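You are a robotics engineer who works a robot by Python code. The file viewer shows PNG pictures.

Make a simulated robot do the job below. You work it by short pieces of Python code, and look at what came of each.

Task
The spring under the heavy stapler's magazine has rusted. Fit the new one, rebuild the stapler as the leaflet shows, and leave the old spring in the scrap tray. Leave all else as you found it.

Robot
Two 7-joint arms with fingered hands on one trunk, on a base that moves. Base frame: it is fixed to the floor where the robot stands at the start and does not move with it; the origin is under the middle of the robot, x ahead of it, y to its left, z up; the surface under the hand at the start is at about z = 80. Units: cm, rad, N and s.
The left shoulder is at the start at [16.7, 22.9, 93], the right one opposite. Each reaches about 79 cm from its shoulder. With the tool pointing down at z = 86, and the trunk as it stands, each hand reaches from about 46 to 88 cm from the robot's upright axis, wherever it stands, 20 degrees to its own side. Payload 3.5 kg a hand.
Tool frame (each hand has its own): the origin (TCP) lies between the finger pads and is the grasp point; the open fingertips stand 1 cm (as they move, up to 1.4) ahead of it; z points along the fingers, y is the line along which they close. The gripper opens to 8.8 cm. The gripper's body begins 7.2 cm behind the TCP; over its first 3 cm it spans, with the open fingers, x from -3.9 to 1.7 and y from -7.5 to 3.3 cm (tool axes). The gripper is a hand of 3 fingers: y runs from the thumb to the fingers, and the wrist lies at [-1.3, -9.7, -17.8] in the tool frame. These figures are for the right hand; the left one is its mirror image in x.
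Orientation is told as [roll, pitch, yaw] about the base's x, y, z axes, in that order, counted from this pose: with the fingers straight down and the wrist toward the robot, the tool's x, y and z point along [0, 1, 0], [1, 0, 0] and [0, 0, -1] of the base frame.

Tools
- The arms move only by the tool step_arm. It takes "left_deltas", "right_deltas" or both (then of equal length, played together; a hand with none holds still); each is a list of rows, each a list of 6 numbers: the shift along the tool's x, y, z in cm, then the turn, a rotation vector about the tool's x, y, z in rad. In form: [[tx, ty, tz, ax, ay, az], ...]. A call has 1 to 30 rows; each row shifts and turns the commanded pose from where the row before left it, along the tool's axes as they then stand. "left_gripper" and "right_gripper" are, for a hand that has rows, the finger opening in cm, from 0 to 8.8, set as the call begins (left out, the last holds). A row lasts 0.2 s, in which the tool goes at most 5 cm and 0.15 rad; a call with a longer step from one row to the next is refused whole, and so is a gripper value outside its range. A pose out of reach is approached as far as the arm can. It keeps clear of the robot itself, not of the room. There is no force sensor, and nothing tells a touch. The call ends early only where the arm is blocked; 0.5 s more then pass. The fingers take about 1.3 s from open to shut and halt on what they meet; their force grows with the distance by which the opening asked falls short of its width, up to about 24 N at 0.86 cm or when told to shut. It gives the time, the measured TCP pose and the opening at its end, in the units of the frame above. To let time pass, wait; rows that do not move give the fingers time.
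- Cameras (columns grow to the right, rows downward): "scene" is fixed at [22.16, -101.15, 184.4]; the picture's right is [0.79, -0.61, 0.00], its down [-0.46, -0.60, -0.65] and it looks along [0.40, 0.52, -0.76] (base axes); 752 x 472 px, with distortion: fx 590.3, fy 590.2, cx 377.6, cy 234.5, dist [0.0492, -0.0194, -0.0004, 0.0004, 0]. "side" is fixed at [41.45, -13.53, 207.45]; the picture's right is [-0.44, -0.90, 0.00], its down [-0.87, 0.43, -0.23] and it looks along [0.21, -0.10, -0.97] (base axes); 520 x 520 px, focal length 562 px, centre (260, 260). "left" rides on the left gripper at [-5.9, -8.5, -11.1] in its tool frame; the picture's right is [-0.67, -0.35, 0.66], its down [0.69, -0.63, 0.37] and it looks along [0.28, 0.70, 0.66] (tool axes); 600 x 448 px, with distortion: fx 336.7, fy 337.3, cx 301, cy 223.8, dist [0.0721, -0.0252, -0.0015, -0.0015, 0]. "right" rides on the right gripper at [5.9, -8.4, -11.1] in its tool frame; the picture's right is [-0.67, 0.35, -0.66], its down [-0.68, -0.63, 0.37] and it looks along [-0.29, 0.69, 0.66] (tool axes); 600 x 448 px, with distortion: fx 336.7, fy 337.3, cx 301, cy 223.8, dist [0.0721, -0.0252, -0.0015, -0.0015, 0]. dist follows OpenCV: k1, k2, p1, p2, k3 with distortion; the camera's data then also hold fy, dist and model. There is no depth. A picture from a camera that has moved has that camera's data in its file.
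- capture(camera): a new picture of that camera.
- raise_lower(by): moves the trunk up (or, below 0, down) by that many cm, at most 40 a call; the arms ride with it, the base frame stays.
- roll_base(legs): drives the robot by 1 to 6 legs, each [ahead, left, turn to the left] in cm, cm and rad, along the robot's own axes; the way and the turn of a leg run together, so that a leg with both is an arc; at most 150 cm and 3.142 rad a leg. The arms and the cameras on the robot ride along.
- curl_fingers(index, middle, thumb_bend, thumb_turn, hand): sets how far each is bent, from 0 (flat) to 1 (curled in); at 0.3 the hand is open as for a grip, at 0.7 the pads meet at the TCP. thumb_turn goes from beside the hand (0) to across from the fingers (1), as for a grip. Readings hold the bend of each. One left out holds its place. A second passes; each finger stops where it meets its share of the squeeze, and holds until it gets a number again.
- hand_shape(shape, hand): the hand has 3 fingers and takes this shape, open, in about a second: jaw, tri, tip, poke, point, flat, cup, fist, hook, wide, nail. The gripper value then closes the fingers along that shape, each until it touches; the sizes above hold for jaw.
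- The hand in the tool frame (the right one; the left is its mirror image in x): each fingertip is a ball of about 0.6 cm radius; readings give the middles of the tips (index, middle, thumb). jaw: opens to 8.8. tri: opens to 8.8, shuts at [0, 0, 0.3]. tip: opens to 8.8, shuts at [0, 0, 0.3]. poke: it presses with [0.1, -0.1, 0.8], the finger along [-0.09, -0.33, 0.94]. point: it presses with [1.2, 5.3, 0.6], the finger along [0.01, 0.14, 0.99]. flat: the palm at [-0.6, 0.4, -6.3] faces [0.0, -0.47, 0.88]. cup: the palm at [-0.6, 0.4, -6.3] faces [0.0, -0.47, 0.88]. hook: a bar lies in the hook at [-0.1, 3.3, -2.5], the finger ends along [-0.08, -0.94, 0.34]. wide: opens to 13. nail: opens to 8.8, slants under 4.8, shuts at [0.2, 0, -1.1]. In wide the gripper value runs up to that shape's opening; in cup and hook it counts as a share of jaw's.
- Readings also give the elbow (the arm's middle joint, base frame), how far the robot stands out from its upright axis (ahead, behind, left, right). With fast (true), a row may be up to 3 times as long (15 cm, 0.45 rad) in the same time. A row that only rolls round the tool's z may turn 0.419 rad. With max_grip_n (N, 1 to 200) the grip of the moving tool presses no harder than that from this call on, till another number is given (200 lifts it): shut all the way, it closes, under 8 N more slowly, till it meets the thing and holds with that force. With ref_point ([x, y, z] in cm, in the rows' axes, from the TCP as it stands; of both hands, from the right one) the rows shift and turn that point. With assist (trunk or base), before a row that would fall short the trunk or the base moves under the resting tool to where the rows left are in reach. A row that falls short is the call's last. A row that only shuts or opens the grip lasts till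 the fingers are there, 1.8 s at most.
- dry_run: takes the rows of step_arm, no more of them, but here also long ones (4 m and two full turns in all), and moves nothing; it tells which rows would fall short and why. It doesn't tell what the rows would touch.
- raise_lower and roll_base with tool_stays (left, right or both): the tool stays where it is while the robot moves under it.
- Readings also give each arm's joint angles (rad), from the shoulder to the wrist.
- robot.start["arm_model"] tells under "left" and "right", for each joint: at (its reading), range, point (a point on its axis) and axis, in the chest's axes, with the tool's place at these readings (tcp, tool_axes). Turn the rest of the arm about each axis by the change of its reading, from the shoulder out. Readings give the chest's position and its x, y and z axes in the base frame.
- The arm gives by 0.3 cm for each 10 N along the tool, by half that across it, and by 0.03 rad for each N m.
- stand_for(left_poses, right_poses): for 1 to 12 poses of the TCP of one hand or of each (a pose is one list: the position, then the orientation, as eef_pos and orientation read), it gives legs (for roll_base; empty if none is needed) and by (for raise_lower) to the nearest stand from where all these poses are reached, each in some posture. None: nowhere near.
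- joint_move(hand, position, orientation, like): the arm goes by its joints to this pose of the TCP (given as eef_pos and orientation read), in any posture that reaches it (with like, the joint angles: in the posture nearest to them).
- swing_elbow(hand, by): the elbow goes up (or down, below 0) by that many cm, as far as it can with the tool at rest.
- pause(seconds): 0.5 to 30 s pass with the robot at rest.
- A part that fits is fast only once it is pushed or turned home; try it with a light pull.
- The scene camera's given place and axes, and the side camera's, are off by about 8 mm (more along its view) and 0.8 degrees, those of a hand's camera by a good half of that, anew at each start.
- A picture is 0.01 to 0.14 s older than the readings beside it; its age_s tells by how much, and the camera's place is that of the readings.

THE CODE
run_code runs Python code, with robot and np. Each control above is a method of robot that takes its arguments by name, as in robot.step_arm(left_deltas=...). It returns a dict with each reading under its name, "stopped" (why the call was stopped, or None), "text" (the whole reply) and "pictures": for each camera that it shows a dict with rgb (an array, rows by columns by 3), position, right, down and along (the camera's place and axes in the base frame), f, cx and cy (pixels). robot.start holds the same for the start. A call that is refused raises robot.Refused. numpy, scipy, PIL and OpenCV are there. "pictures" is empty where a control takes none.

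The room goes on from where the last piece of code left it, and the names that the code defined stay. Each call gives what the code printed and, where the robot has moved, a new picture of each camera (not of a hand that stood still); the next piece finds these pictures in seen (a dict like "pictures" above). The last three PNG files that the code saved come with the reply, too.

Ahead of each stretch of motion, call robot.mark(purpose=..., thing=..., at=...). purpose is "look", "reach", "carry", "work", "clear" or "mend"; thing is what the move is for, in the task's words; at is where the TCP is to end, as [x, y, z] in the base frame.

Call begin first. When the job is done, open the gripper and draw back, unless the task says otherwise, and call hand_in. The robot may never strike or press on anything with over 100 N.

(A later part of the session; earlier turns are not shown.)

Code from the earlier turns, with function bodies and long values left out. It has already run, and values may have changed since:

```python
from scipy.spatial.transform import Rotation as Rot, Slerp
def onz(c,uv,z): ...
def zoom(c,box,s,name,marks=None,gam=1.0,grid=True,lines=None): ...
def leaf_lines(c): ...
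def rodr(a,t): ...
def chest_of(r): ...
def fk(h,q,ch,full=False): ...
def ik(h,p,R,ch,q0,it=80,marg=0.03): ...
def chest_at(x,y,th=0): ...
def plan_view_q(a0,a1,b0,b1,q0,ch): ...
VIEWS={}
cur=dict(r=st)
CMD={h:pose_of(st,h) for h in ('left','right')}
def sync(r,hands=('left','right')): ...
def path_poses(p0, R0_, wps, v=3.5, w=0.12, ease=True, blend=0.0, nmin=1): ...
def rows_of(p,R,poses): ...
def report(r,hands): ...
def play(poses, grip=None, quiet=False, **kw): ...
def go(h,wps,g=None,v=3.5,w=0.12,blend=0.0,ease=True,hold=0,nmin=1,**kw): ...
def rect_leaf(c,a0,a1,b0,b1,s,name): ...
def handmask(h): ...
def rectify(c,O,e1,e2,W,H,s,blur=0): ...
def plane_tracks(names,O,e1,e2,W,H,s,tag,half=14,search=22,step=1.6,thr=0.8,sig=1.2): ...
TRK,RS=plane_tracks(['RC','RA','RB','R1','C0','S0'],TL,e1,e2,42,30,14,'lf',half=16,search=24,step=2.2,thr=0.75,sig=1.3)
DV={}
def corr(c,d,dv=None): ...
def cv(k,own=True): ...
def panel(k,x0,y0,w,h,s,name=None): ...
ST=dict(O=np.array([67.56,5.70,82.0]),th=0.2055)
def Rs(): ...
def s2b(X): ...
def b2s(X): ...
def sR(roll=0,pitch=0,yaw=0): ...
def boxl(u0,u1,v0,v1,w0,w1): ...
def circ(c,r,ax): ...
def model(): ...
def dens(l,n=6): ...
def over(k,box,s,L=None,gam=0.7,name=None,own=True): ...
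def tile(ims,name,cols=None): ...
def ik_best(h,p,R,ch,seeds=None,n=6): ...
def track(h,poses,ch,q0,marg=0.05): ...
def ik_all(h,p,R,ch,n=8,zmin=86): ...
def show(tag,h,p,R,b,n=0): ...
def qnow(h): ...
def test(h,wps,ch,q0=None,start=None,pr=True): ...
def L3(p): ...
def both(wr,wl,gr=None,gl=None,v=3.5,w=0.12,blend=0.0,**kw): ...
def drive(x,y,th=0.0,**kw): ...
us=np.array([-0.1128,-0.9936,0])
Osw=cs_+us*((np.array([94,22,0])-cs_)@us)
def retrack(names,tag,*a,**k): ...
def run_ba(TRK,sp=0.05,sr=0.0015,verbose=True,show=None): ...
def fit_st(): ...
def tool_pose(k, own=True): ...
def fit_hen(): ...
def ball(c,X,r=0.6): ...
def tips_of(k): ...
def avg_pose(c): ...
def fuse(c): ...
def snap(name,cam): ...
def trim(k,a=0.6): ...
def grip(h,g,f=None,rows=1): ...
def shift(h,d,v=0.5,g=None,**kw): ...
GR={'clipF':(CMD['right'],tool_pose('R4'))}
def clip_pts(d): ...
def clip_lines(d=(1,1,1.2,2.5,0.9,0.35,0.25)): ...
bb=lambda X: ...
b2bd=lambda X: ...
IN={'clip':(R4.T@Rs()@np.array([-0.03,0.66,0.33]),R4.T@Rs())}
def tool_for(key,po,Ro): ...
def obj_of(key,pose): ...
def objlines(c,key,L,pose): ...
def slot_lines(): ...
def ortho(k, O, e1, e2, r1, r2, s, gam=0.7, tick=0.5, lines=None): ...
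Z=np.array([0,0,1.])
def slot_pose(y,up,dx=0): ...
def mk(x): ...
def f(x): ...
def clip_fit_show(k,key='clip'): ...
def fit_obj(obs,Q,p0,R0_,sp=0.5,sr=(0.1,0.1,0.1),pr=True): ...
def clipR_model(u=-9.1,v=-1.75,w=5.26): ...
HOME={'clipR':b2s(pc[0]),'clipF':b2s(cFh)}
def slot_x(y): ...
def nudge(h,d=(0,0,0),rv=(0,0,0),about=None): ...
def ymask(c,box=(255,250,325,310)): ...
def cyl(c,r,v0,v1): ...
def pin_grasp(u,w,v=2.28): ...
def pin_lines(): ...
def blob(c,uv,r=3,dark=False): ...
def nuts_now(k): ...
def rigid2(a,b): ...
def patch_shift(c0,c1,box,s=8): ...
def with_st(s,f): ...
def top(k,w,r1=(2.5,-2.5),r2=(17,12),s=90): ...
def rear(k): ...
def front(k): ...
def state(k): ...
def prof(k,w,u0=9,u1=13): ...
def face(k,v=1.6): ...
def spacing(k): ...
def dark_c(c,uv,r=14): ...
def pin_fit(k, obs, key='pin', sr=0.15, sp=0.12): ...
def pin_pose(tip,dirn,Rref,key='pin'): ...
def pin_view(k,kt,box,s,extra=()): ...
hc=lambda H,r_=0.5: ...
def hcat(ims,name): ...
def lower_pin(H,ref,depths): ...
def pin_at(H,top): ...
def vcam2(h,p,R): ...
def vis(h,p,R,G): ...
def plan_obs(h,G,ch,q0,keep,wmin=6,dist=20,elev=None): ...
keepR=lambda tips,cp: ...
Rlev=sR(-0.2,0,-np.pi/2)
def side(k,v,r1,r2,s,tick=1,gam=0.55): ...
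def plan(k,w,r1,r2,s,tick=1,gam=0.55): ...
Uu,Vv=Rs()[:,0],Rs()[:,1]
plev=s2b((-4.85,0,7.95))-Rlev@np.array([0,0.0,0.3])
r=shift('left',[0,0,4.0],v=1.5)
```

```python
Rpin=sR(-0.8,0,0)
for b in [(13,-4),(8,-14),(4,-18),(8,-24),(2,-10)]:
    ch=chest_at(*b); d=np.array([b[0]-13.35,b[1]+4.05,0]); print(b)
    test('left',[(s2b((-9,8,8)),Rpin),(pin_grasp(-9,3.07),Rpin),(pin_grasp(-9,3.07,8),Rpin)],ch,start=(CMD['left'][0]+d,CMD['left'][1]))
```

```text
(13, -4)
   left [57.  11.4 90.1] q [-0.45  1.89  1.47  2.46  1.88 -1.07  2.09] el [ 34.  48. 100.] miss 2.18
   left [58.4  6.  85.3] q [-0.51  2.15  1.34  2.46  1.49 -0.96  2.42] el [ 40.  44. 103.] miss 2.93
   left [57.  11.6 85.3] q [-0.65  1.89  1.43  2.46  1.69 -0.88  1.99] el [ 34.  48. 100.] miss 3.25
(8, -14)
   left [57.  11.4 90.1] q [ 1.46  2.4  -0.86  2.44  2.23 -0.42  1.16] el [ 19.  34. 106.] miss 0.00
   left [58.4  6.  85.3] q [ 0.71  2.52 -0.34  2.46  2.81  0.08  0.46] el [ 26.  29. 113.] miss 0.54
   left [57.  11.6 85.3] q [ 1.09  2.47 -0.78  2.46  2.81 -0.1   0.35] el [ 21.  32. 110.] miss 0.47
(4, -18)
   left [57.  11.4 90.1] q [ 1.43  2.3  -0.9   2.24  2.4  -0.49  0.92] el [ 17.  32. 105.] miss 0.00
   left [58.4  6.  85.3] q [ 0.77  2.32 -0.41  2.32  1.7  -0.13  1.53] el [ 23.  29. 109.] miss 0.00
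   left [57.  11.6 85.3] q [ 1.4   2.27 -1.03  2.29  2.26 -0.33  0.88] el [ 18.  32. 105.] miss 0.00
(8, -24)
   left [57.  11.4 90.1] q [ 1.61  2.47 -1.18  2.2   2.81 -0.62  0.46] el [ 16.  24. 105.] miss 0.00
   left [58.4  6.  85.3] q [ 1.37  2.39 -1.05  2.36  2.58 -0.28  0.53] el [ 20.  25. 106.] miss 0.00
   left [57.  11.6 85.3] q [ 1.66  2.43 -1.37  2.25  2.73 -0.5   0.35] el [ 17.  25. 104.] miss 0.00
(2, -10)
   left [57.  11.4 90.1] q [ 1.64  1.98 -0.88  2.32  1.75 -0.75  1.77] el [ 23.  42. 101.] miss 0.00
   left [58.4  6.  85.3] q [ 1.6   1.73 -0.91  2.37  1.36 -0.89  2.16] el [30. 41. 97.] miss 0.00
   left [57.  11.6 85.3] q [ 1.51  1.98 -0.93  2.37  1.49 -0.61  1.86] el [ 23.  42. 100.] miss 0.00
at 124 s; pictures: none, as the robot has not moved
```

```python
def pin_grasp2(u,w,R,v=2.25): return s2b((u,v,w))-R@np.array([0.0,-0.1,0.27])
for b in [(5,-6),(0,-6),(-4,-10)]:
  for pit in (0.0,0.35):
    Rp=sR(-0.8,pit,0); ch=chest_at(*b); d=np.array([b[0]-13.35,b[1]+4.05,0]); print(b,pit)
    q=test('left',[(s2b((-9,8,8)),Rp)],ch,start=(CMD['left'][0]+d,CMD['left'][1]),pr=False)
    test('left',[(pin_grasp2(-9,3.07,Rp),Rp),(pin_grasp2(-9,3.07,Rp,8),Rp)],ch,q0=q,start=(s2b((-9,8,8)),Rp))
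```

```text
(5, -6) 0.0
   left [58.4  6.  85.3] q [ 1.14  1.16 -0.2   2.46  1.52 -1.69  2.32] el [40. 41. 82.] miss 0.00
   left [57.1 11.6 85.3] q [ 0.74  1.81  0.    2.46  1.45 -0.9   2.12] el [28. 46. 96.] miss 0.17
(5, -6) 0.35
   left [58.5  6.  85.3] q [ 1.87  1.61 -1.08  2.31  1.8  -1.07  2.21] el [36. 43. 98.] miss 0.00
   left [57.1 11.6 85.3] q [ 1.79  1.84 -1.07  2.33  1.96 -0.94  1.92] el [30. 45. 99.] miss 0.00
(0, -6) 0.0
   left [58.4  6.  85.3] q [ 1.73  1.54 -1.01  2.31  1.31 -1.04  2.28] el [33. 43. 96.] miss 0.00
   left [57.1 11.6 85.3] q [ 1.65  1.78 -0.99  2.34  1.38 -0.81  2.07] el [27. 45. 98.] miss 0.00
(0, -6) 0.35
   left [58.5  6.  85.3] q [ 1.9   1.51 -1.15  2.12  1.83 -1.06  2.09] el [34. 42. 97.] miss 0.00
   left [57.1 11.6 85.3] q [ 1.83  1.71 -1.12  2.14  1.97 -0.98  1.86] el [29. 44. 98.] miss 0.00
(-4, -10) 0.0
   left [58.4  6.  85.3] q [ 1.69  1.58 -1.01  2.14  1.41 -0.88  2.  ] el [28. 39. 96.] miss 0.00
   left [57.1 11.6 85.3] q [ 1.61  1.78 -1.01  2.15  1.55 -0.7   1.75] el [23. 41. 98.] miss 0.00
(-4, -10) 0.35
   left [58.5  6.  85.3] q [ 1.86  1.52 -1.14  1.94  1.96 -1.04  1.83] el [30. 38. 97.] miss 0.00
   left [57.1 11.6 85.3] q [ 1.79  1.68 -1.12  1.94  2.11 -1.    1.61] el [25. 40. 98.] miss 0.00
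at 124 s; pictures: none, as the robot has not moved
```

```python
RpinR=sR(-0.8,0.35,0); A2=(1,-6)
ppinR=pin_grasp2(-9.0,3.07,RpinR)
robot.mark(purpose='reach',thing="the stapler's rear pin",at=L3(ppinR))
r=go('left',[(s2b((-1,5,13)),sR(-0.4,0.1,-0.9)),(s2b((-9,8,8.5))+[12.35,2,0],RpinR)],blend=1.5)
r=robot.hand_shape(shape='tip',hand='left'); cur['r']=r
drive(*A2)
snap('L53','left'); trim('L53',1)
r=go('left',[(ppinR+Vv*2.0+Z*1.0,RpinR)],g=2.9,v=2,hold=2)
snap('L54','left'); snap('R54','right'); trim('L54',0.6)
Lm=cyl((-9.0,3.07),0.8,1.6,2.72)
hcat([over('L54',(280,230,400,350),6,L=Lm),over('L53',(380,230,500,350),6,L=Lm)],'a.png')
```

```text
left p [69.57 13.56 90.51] o [-0.805  0.351  0.236] gap 3.83 err [ 0.196  0.188 -0.064] [-0.005 -0.    -0.002] q [ 1.929  1.717 -1.068  2.126  2.124 -1.126  1.892]
base [0.68, -6.32, 0.003] None
trim left [-0.07 -0.06  0.04] [-0.6  1.1 -0.8]
left p [58.08  7.89 86.45] o [-0.803  0.348  0.235] gap 2.85 err [ 0.059 -0.065  0.164] [-0.002 -0.003 -0.003] q [ 1.876  1.592 -1.11   2.162  1.892 -1.052  2.037]
trim left [ 0.06 -0.05  0.07] [-3.  -1.2 -3.5]
at 133 s; pictures: scene, right, left, side, a.png
```

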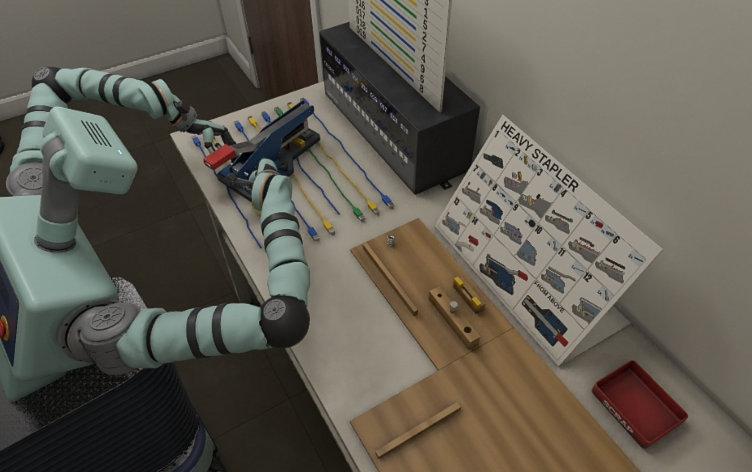

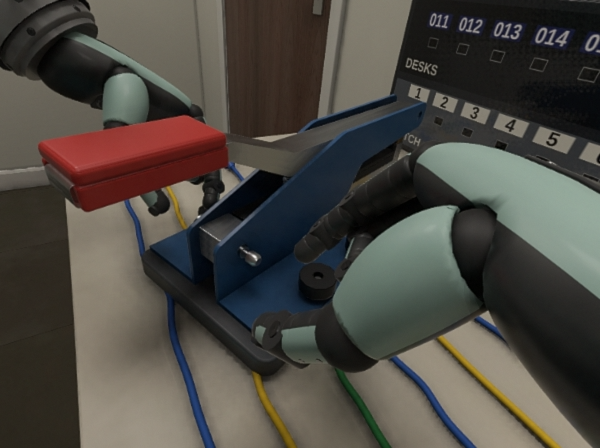

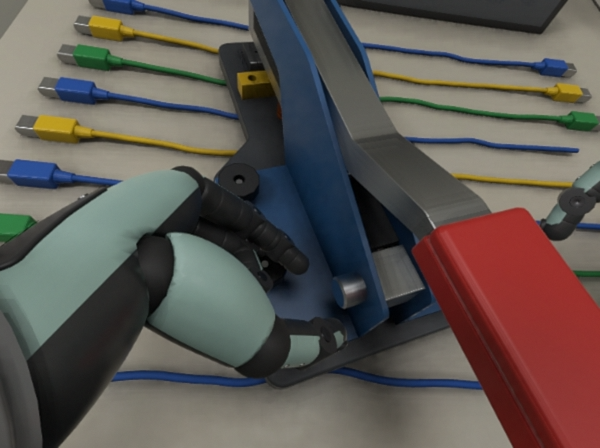

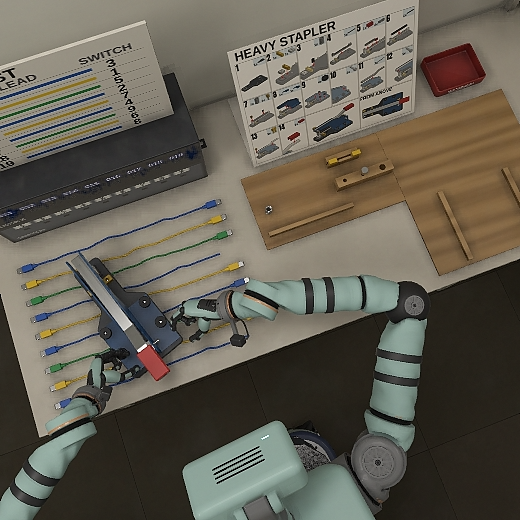

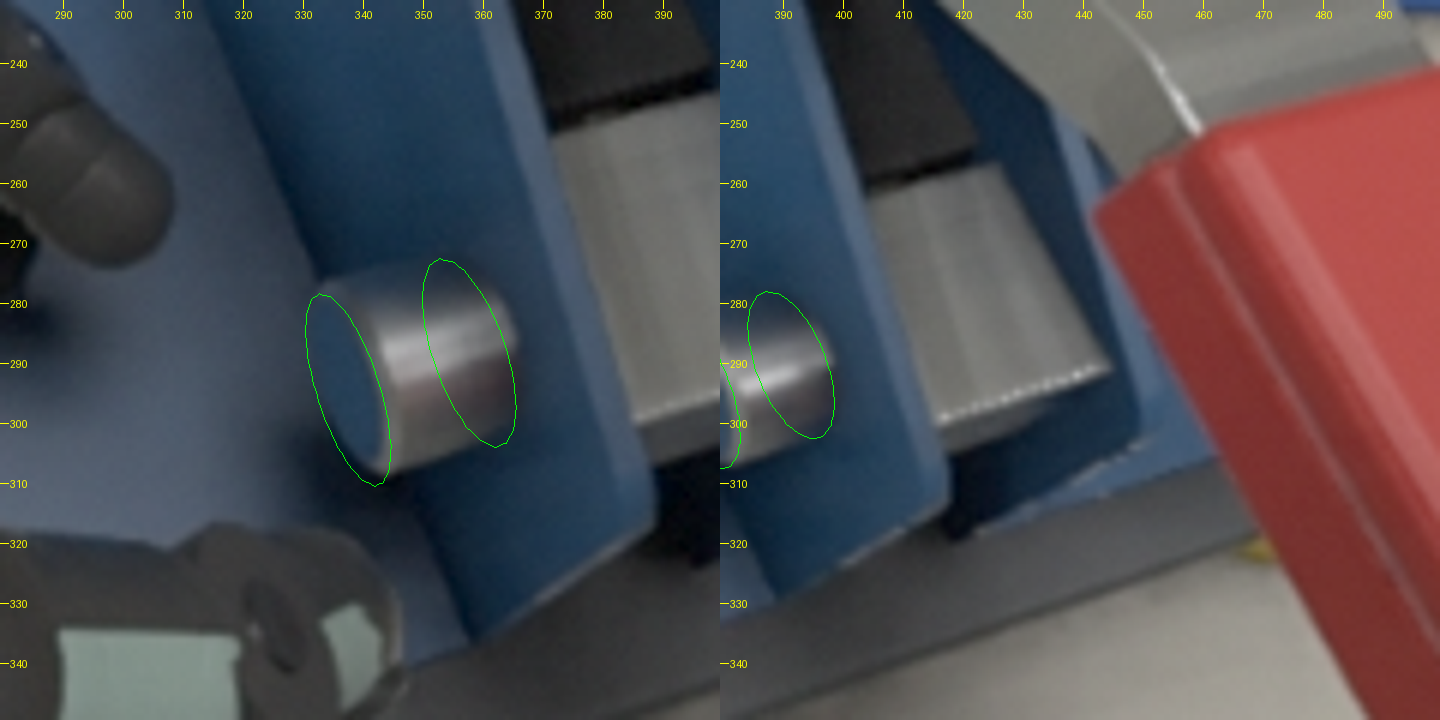

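```python
RS2=retrack(['L2','R2','R3','R15','L39','R44','R54','L1','L0','R0'],'sw',Osw,us,np.array([0,0,-1.]),44,17,12,half=13,search=8,step=1.7,thr=0.8)
XP=run_ba(TRK,sp=0.04,sr=0.001,show=['R54'])
print(b2s(onz(cv('R54'),dark_c(VIEWS['R54'],np.array([317,274]),7)[0],ST['O'][2]+1.45)))
Lm=cyl((-8.93,3.07),0.3,-1.55,-2.1)+cyl((-8.93,3.07),0.4,-2.1,-2.55)+[circ((-5.8,-5.4,1.45),1.25,2),circ((-5.8,-5.4,1.45),0.33,2)]
hcat([over('R54',(225,230,345,300),9,L=Lm,gam=0.5)],'a.png')
```

```text
sw 49 Counter({'L0': 32, 'L2': 29, 'L39': 28, 'L1': 24, 'R54': 20, 'R15': 19, 'R0': 19, 'R2': 17, 'R3': 15, 'R44': 14})
left [ 0.097 -0.363 -0.44 ] [ 1.6 -0.5  2.1] +- [0.06 0.05 0.04] [1.1 1.2 0.9]
right [-0.052  0.298  0.657] [ 0.6 -3.1  1.3] +- [0.03 0.04 0.03] [0.7 0.9 0.7]
R54 20 med 0.06 max 0.1 sw15 [ 0.02  0.02 -0.01 -0.43  0.12  0.05]
[-5.715 -5.256  1.45 ]
at 133 s; pictures: a.png
```

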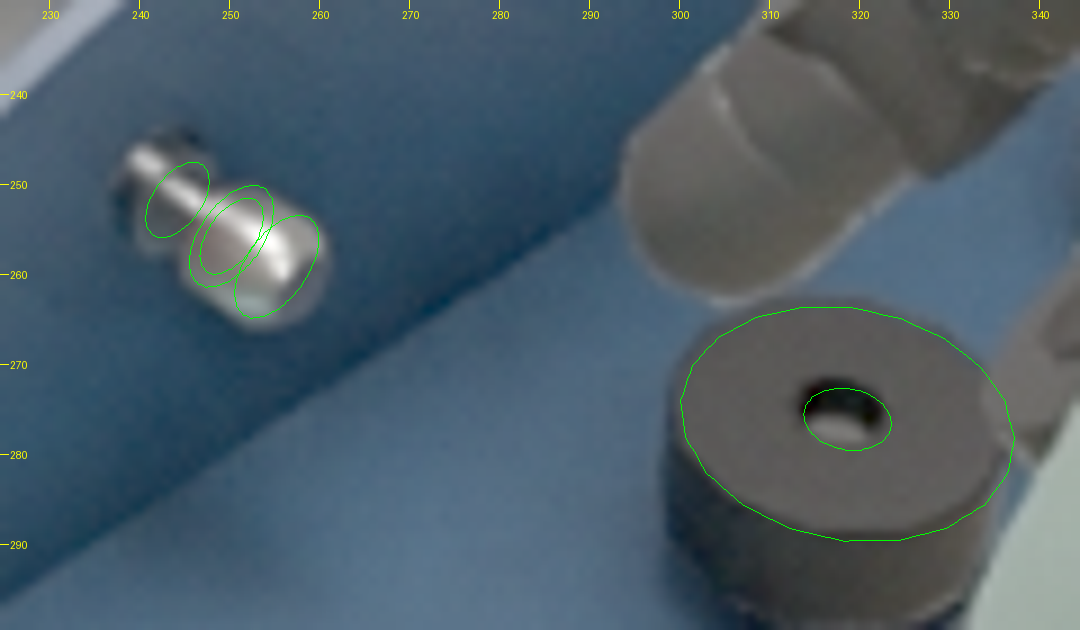

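```python
HOME['pinR']=np.array([-8.93,1.6,3.07])
ppinR=pin_grasp2(-8.93,3.07,RpinR,2.22)
r=go('left',[(ppinR,RpinR)],v=0.8,quiet=True)
r=grip('left',0,9); snap('L55','left'); print(b2s(tips_of('L55')[[0,2]]))
p,R=tool_pose('L55'); Rpo=Rs()@Rot.from_euler('x',np.pi/2).as_matrix(); IN['pin']=(R.T@(s2b(HOME['pinR'])-p),R.T@Rpo)
robot.mark(purpose='work',thing="the stapler's rear pin",at=L3(CMD['left'][0]+Vv*6))
tot=0; ks=[]
for i,d in enumerate((0.7,0.7,1.8)):
    r=shift('left',Vv*d,v=0.25 if i<2 else 0.6,quiet=True); tot+=d; k='L56_%d'%i; snap(k,'left'); ks.append(k)
    e=(tool_pose(k)[0]-CMD['left'][0])@Rs(); s=patch_shift(VIEWS['L55'],VIEWS[k],(303,278,330,298)); print(round(tot,2),e.round(2),s)
    if e[1]<-0.25 or s[0]>1.5: break
hcat([pin_view(k,k,(285,240,420,330),4.7) for k in ks],'a.png')
```

```text
left p [58.45  6.02 85.28] o [-0.804  0.349  0.243] gap 1.55 err [-0.121  0.021 -0.006] [-0.003 -0.002  0.005] q [ 1.876  1.52  -1.127  2.159  1.805 -1.059  2.126]
tips [[-0.05, 1.37, 0.32], [0.81, -0.27, -4.01], [-0.06, -1.64, 0.31]]
[[ -7.634   2.135   2.476]
 [-10.456   2.124   3.523]]
0.7 [-0.03 -0.02 -0.  ] [ 2.06 -1.53  0.96]
at 137 s; pictures: scene, left, side, a.png
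```

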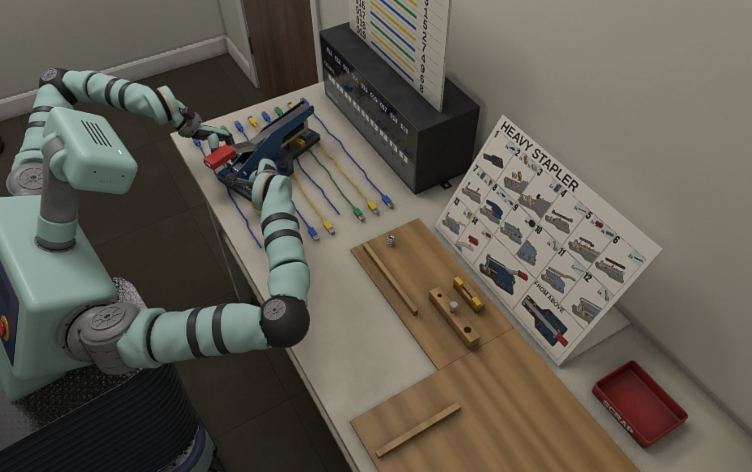

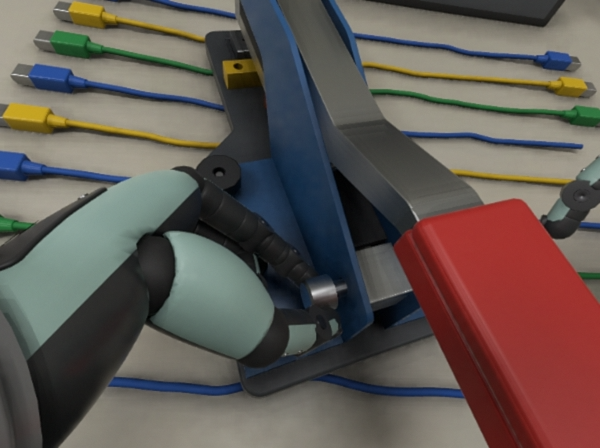

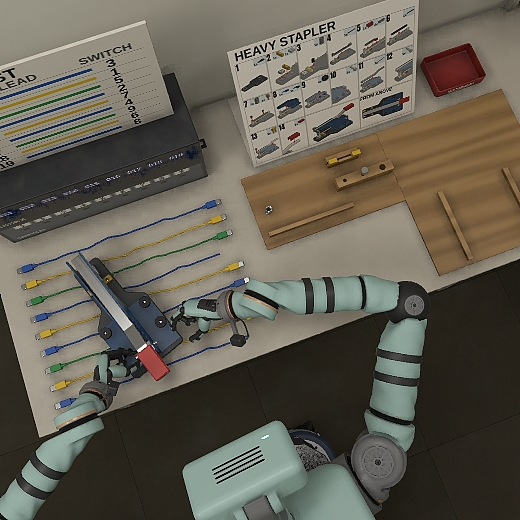

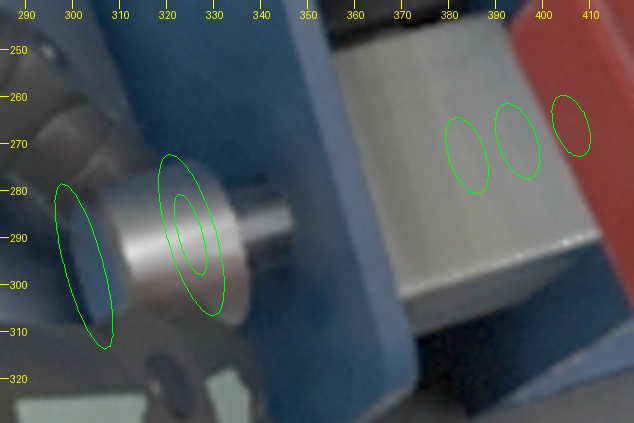

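```python
print(cur['r']['left_finger_gap'],cur['r']['left_fingertips'])
ks=[]
for i,d in enumerate((0.8,1.6)):
    r=shift('left',Vv*d,v=0.3 if i<1 else 0.5,quiet=True); tot+=d; k='L57_%d'%i; snap(k,'left'); ks.append(k)
    e=(tool_pose(k)[0]-CMD['left'][0])@Rs(); s=patch_shift(VIEWS['L56_0'],VIEWS[k],(305,278,332,298)); print(round(tot,2),e.round(2),s,r['left_finger_gap'])
    if e[1]<-0.25 or s[0]>1.5: break
hcat([pin_view(k,k,(285,240,420,330),6) for k in ks],'a.png')
```

```text
1.2 [[-0.13, 0.91, 0.26], [0.67, -0.34, -4.53], [-0.01, -1.49, 0.19]]
1.5 [-0.08  0.02 -0.1 ] [-8.    8.    0.45] 0.76
3.1 [ 0.02 -0.01 -0.02] [2.76 8.   0.5 ] 0.0
at 141 s; pictures: scene, left, side, a.png
```

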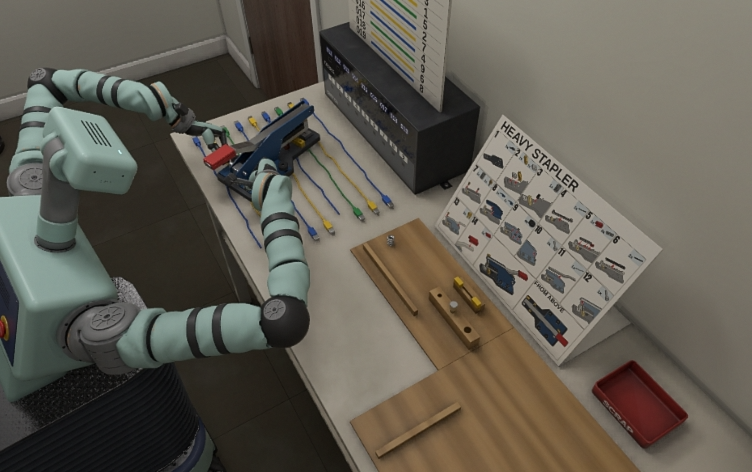

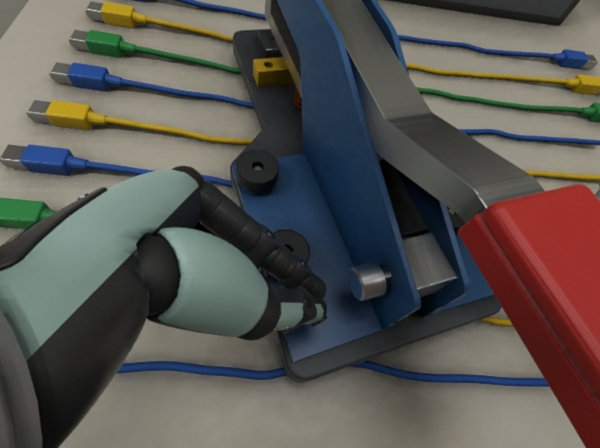

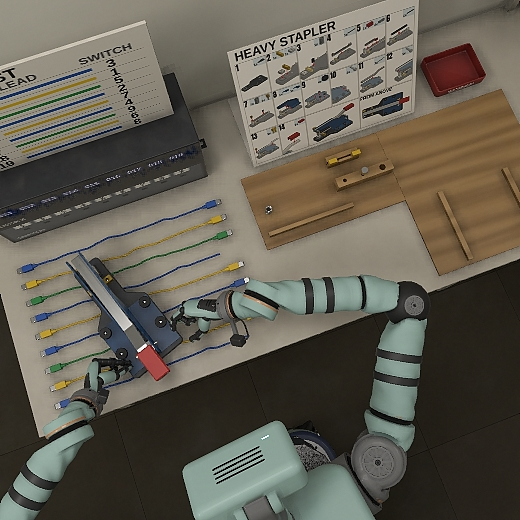

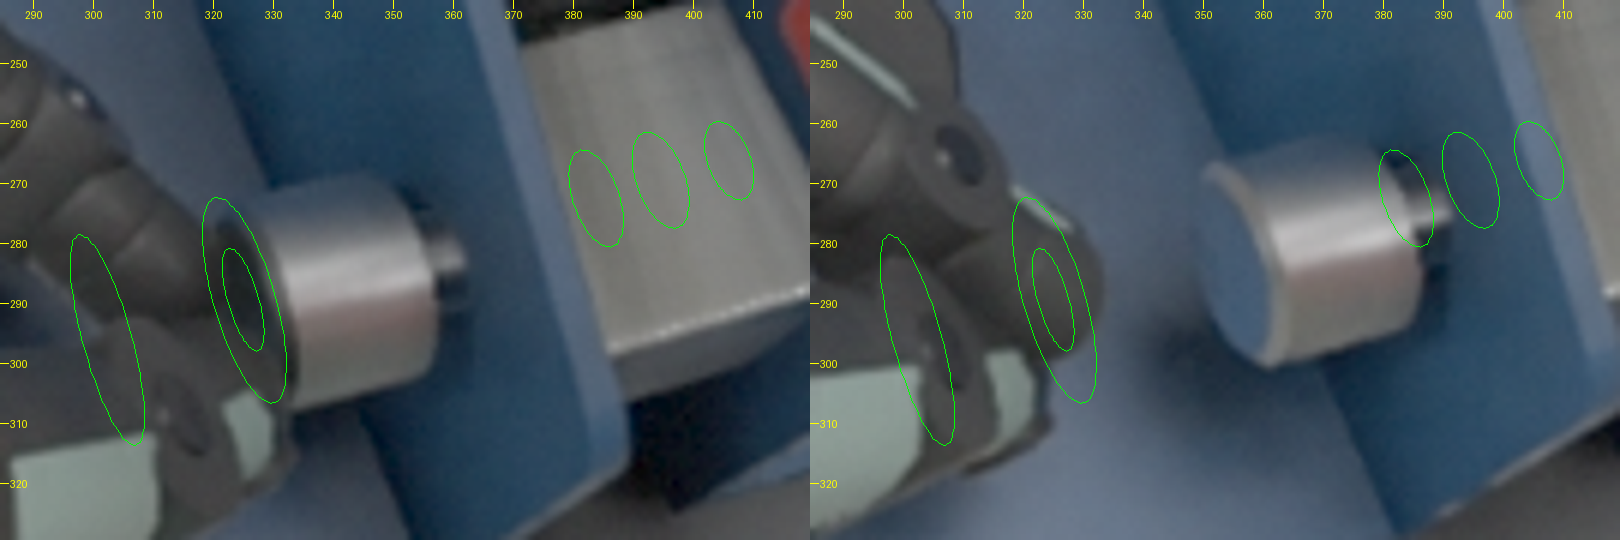

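```python
snap('R58','right'); VIEWS['R58']['hand']='right'; DV['R58']=DV['R54']
hcat([zoom(cv(k),(228,236,268,272),14,None,gam=0.5) for k in('R54','R58')]+[side(k,-1.5,(-10,-8),(4.1,2.1),200,tick=0.25) for k in('R54','R58')],'a.png')
```

```text
at 141 s; pictures: a.png
```

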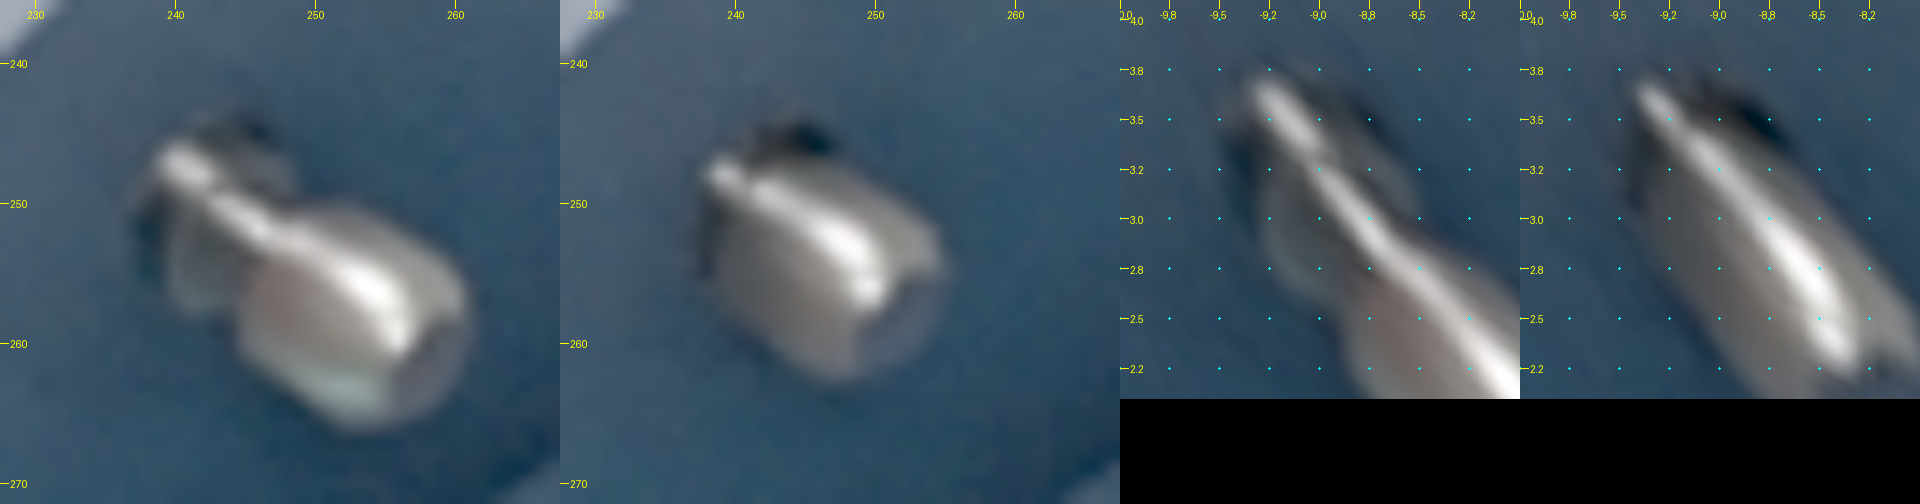

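```python
ppinR=pin_grasp2(-8.93,3.07,RpinR,2.22+0.4)
robot.mark(purpose='mend',thing="the stapler's rear pin",at=L3(ppinR))
p,R=CMD['left']
r=play({'left':[(p,R)]*2+path_poses(p,R,[(ppinR,RpinR)],v=0.6)},{'left':2.8},quiet=True)
r=grip('left',0,14,rows=3); snap('L59','left'); print(b2s(tips_of('L59')[[0,2]]))
TIPB=(236,240,258,265)
p,R=CMD['left']
r=go('left',[(p-Z*0.25-Vv*0.08,R),(p-Z*0.25+Vv*0.35,R)],v=0.15,quiet=True); snap('L60','left'); snap('R60','right')
print(((tool_pose('L60')[0]-CMD['left'][0])@Rs()).round(2),patch_shift(VIEWS['L59'],VIEWS['L60'],(303,278,330,298)),r['left_finger_gap'])
hcat([pin_view('L59','L59',(285,240,400,330),5),pin_view('L60','L60',(285,240,400,330),5),zoom(cv('R60'),(228,236,268,272),12,None,gam=0.5)],'a.png')
```

```text
left p [58.4   6.36 85.33] o [-0.803  0.35   0.241] gap 0.93 err [-0.076 -0.028  0.044] [-0.003 -0.001  0.003] q [ 1.864  1.531 -1.114  2.162  1.813 -1.061  2.114]
tips [[-0.13, 0.95, 0.3], [0.72, -0.31, -4.61], [0.07, -1.24, 0.27]]
[[ -8.013   2.499   2.772]
 [-10.112   2.655   3.409]]
[-0.03 -0.14 -0.01] [ 0.61 -1.49  0.96] 0.92
at 148 s; pictures: scene, left, side, a.png
```

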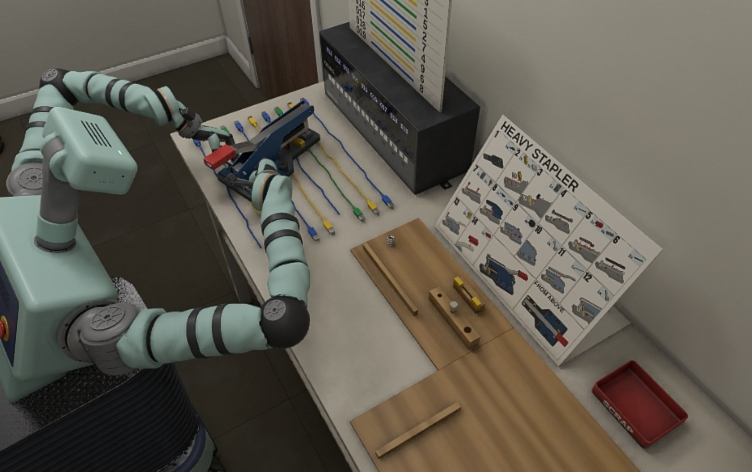

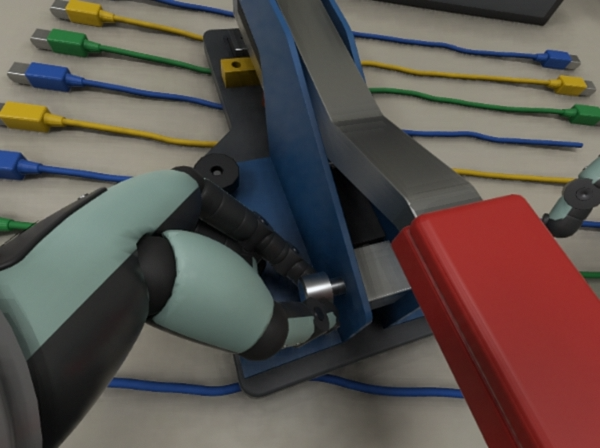

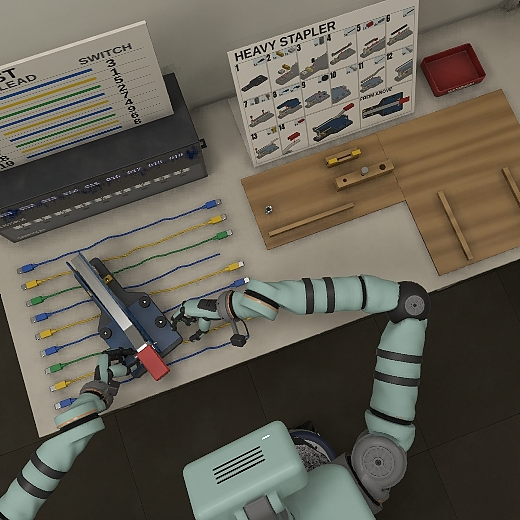

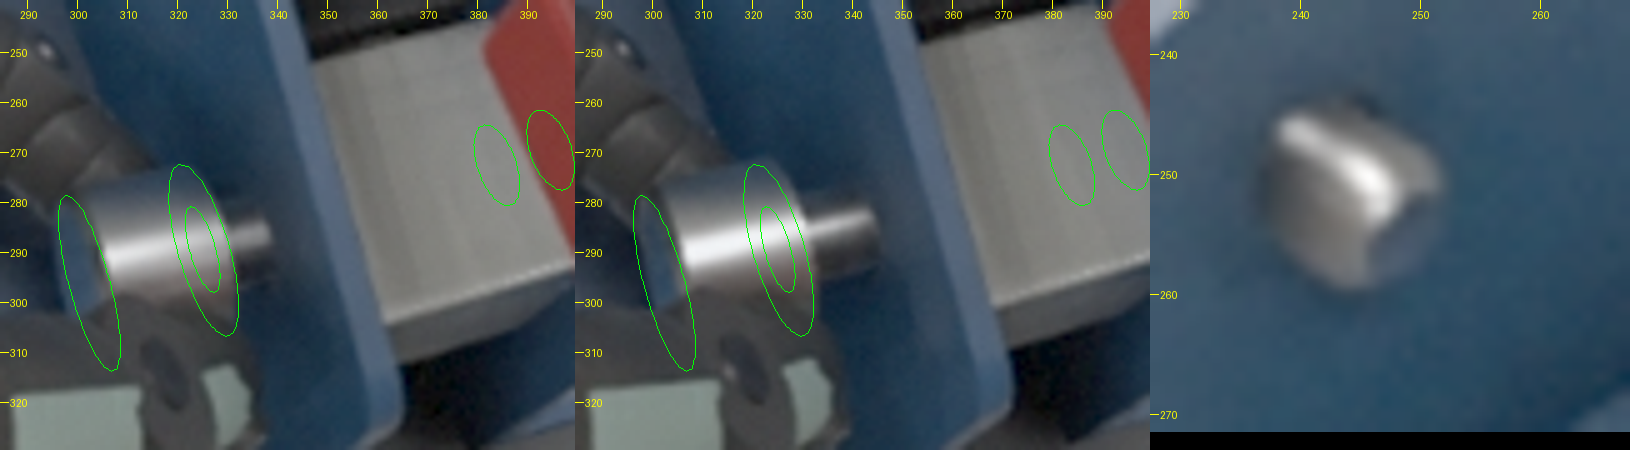

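```python
PBX=(303,278,330,298)
def pull(ref,steps,tag,lat=np.zeros(3)):
    for i,d in enumerate(steps):
        r=shift('left',Vv*d+(lat if i==0 else 0),v=max(0.2,d/3),quiet=True); k='%s_%d'%(tag,i); snap(k,'left')
        e=(tool_pose(k)[0]-CMD['left'][0])@Rs(); s=patch_shift(VIEWS[ref],VIEWS[k],PBX); out=b2s(tool_pose(k)[0])[1]-b2s(tool_pose('L55')[0])[1]
        print(k,'out %.2f'%out,e.round(2),s,r['left_finger_gap'])
        if e[1]<-0.22 or s[0]>1.6 or s[2]<0.7: return k,False
    return k,True
k,ok=pull('L59',(0.35,0.35,1.5,0.3),'L61',lat=Z*0.12); snap('R61','right')
hcat([pin_view(k,k,(285,240,430,330),6),zoom(cv('R61'),(190,215,270,275),9,None,gam=0.5)],'a.png')
```

```text
L61_0 out 0.80 [-0.09 -0.32 -0.05] [ 3.1  -2.73  0.98] 0.87
at 149 s; pictures: scene, side, a.png
```

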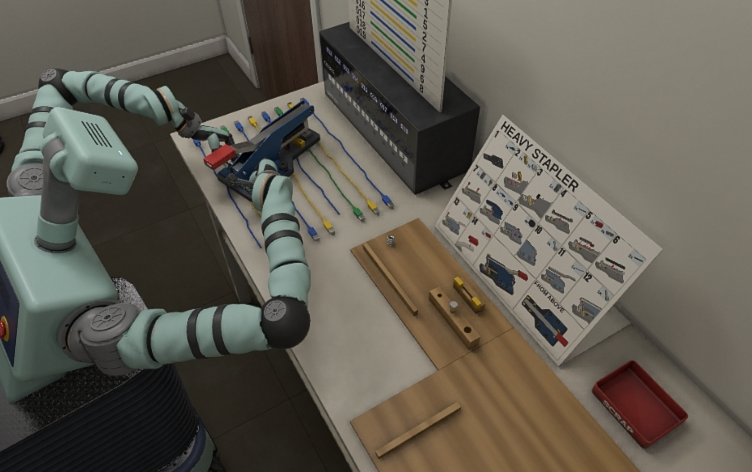

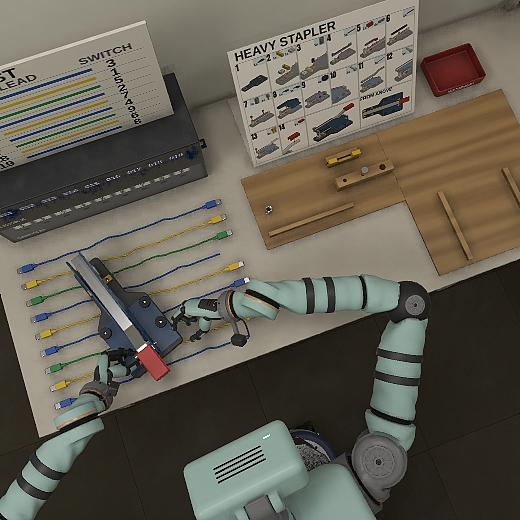

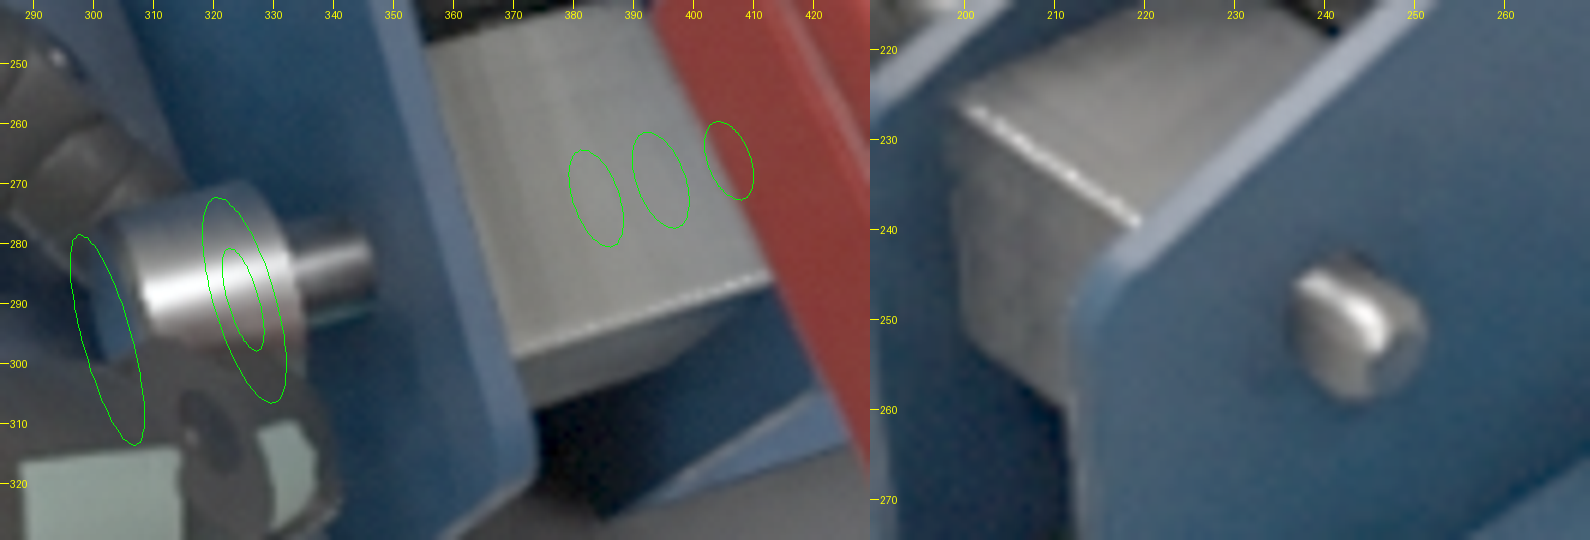

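```python
def wiggle(ref,tag,back,lat=np.zeros(3),rad=0.22,adv=0.15,n=8,sg=1):
    p,R=CMD['left']; c0=p+lat-sg*Vv*back
    ps=[(c0,R)]+[(c0+rad*(np.cos(a)*Z+np.sin(a)*Uu)+sg*Vv*adv*a/6.28,R) for a in np.linspace(0,6.28,n+1)]+[(c0+sg*Vv*adv,R)]
    r=play({'left':ps},quiet=True); snap(tag,'left')
    e=(tool_pose(tag)[0]-CMD['left'][0])@Rs(); s=patch_shift(VIEWS[ref],VIEWS[tag],PBX); print(tag,'out %.2f'%(b2s(tool_pose(tag)[0])[1]-b2s(tool_pose('L55')[0])[1]),e.round(2),s,r['left_finger_gap']); return e,s
e,s=wiggle('L59','L62',0.2,Z*0.13); snap('R62','right')
hcat([pin_view('L62','L62',(285,240,430,330),6),zoom(cv('R62'),(190,215,270,275),9,None,gam=0.5)],'a.png')
```

```text
L62 out 0.78 [-0.11 -0.29 -0.02] [ 4.22 -3.02  0.99] 0.82
at 151 s; pictures: scene, side, a.png
```

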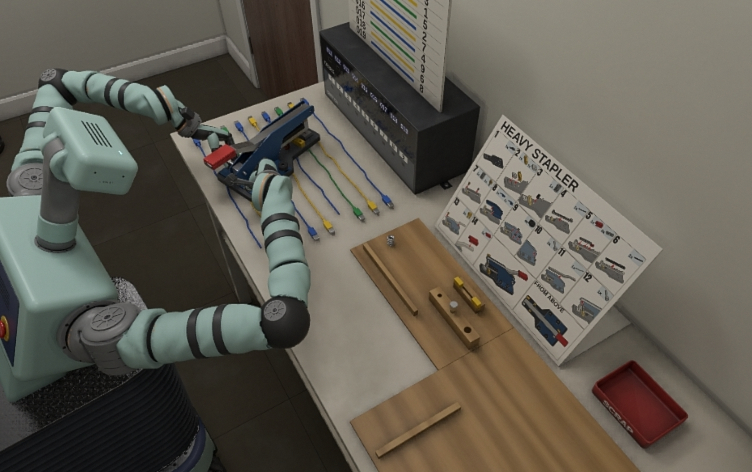

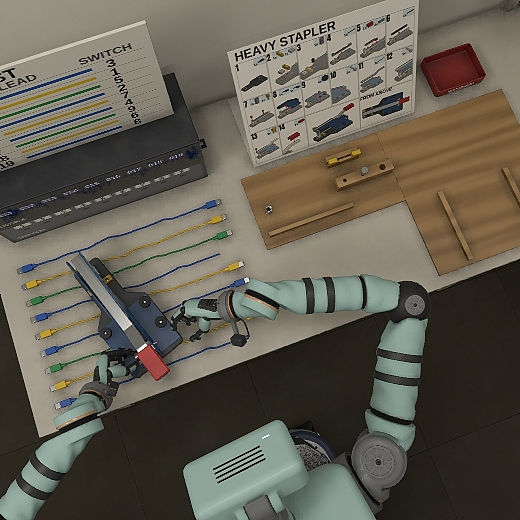

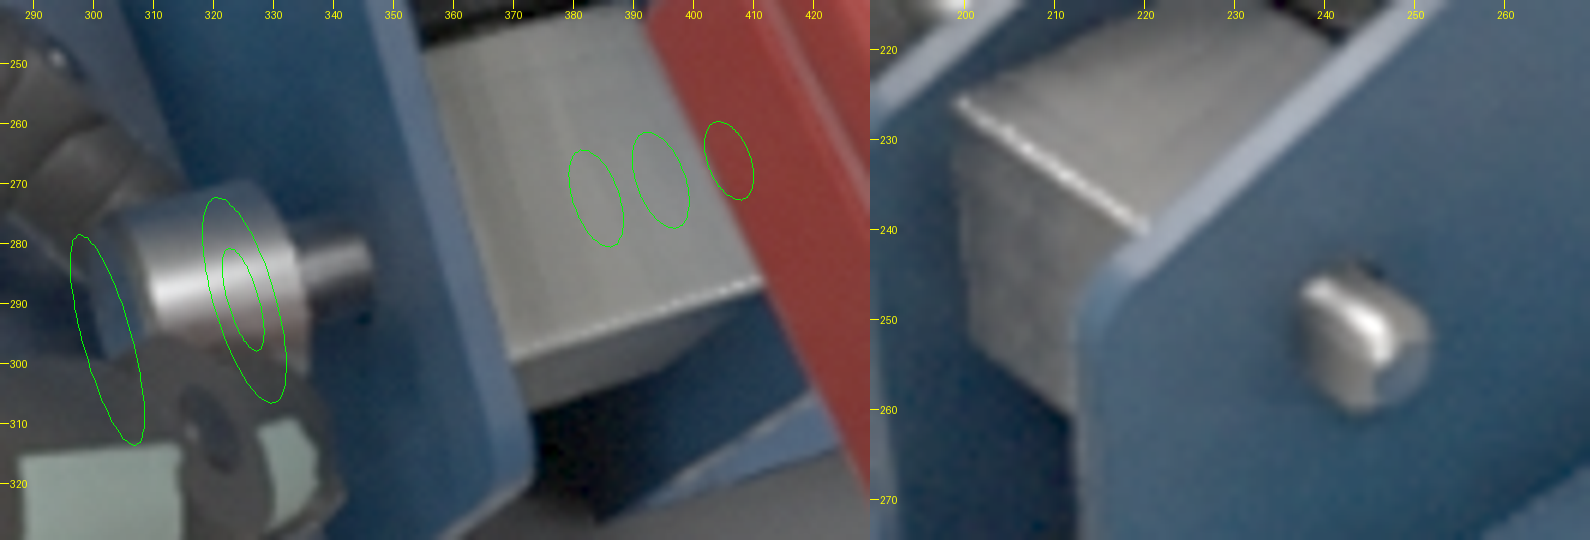

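```python
p,R=CMD['left']
r=go('left',[(p-Vv*0.45,R)],v=0.25,quiet=True)
tgt=pin_grasp2(-8.9,3.05,RpinR,2.15+0.75)
r=play({'left':[CMD['left']]*2+path_poses(*CMD['left'],[(tgt,RpinR)],v=0.2)},{'left':2.3},quiet=True)
r=grip('left',0,14,rows=2); snap('L63','left'); snap('R63','right'); print(b2s(tips_of('L63')[[0,2]]))
e,s=wiggle('L63','L64',0.03,rad=0.25,adv=0.2,n=8); snap('R64','right')
hcat([pin_view('L64','L64',(285,240,400,330),5)]+[zoom(cv(k),(205,225,265,270),10,None,gam=0.5) for k in('R63','R64')],'a.png')
```

```text
left p [58.43  6.75 85.4 ] o [-0.802  0.35   0.243] gap 1.03 err [-0.008  0.083  0.134] [-0.002 -0.     0.004] q [ 1.855  1.541 -1.107  2.162  1.824 -1.059  2.101]
tips [[-0.01, 1.01, 0.28], [0.63, -0.28, -4.46], [0.06, -1.19, 0.22]]
[[-7.809  2.954  2.719]
 [-9.878  3.038  3.467]]
L64 out 0.86 [-0.01 -0.    0.09] [0.99 0.69 0.99] 0.98
at 158 s; pictures: scene, side, a.png
```

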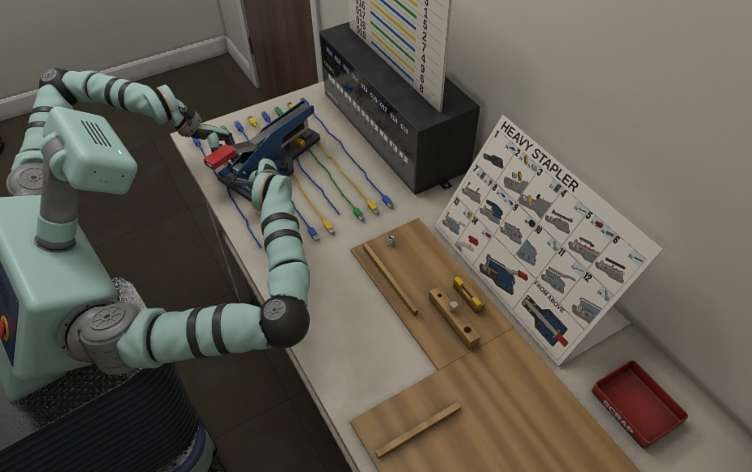

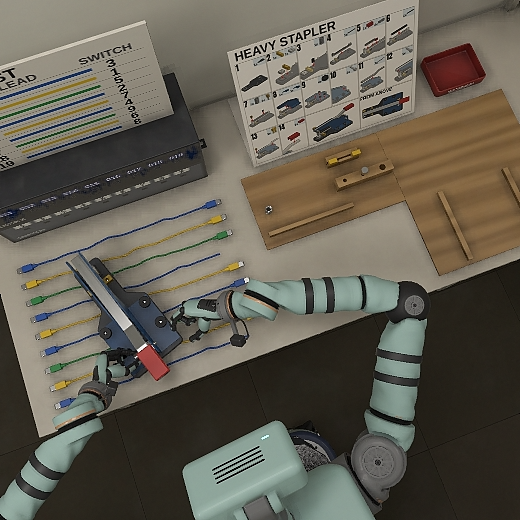

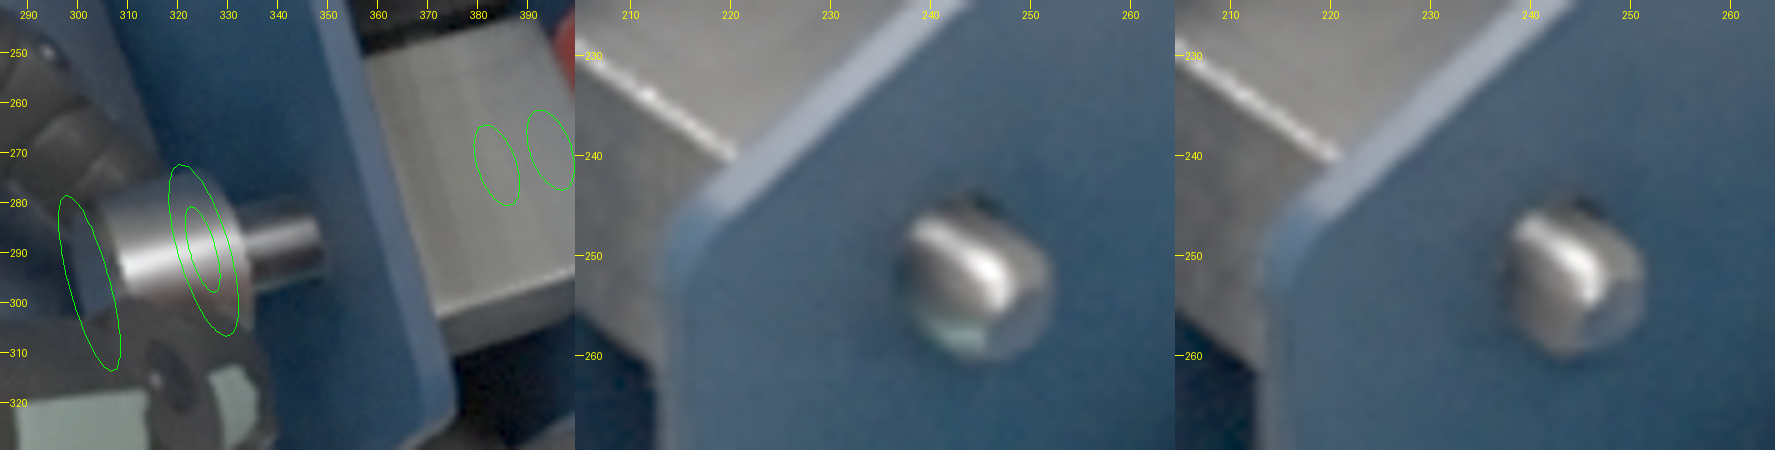

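```python
k,ok=pull('L63',(0.25,0.3,1.5),'L65'); snap('R65','right')
hcat([pin_view(k,k,(285,240,420,330),5)]+[zoom(cv(k),(205,225,265,270),10,None,gam=0.5) for k in('R65',)],'a.png')
```

```text
L65_0 out 1.09 [-0.02 -0.02 -0.07] [0.82 0.35 0.99] 0.98
L65_1 out 1.40 [ 0.03 -0.02 -0.08] [0.75 0.27 0.99] 0.98
L65_2 out 2.88 [-0.02 -0.04  0.02] [1.04 0.18 0.99] 0.98
at 161 s; pictures: scene, left, side, a.png
```

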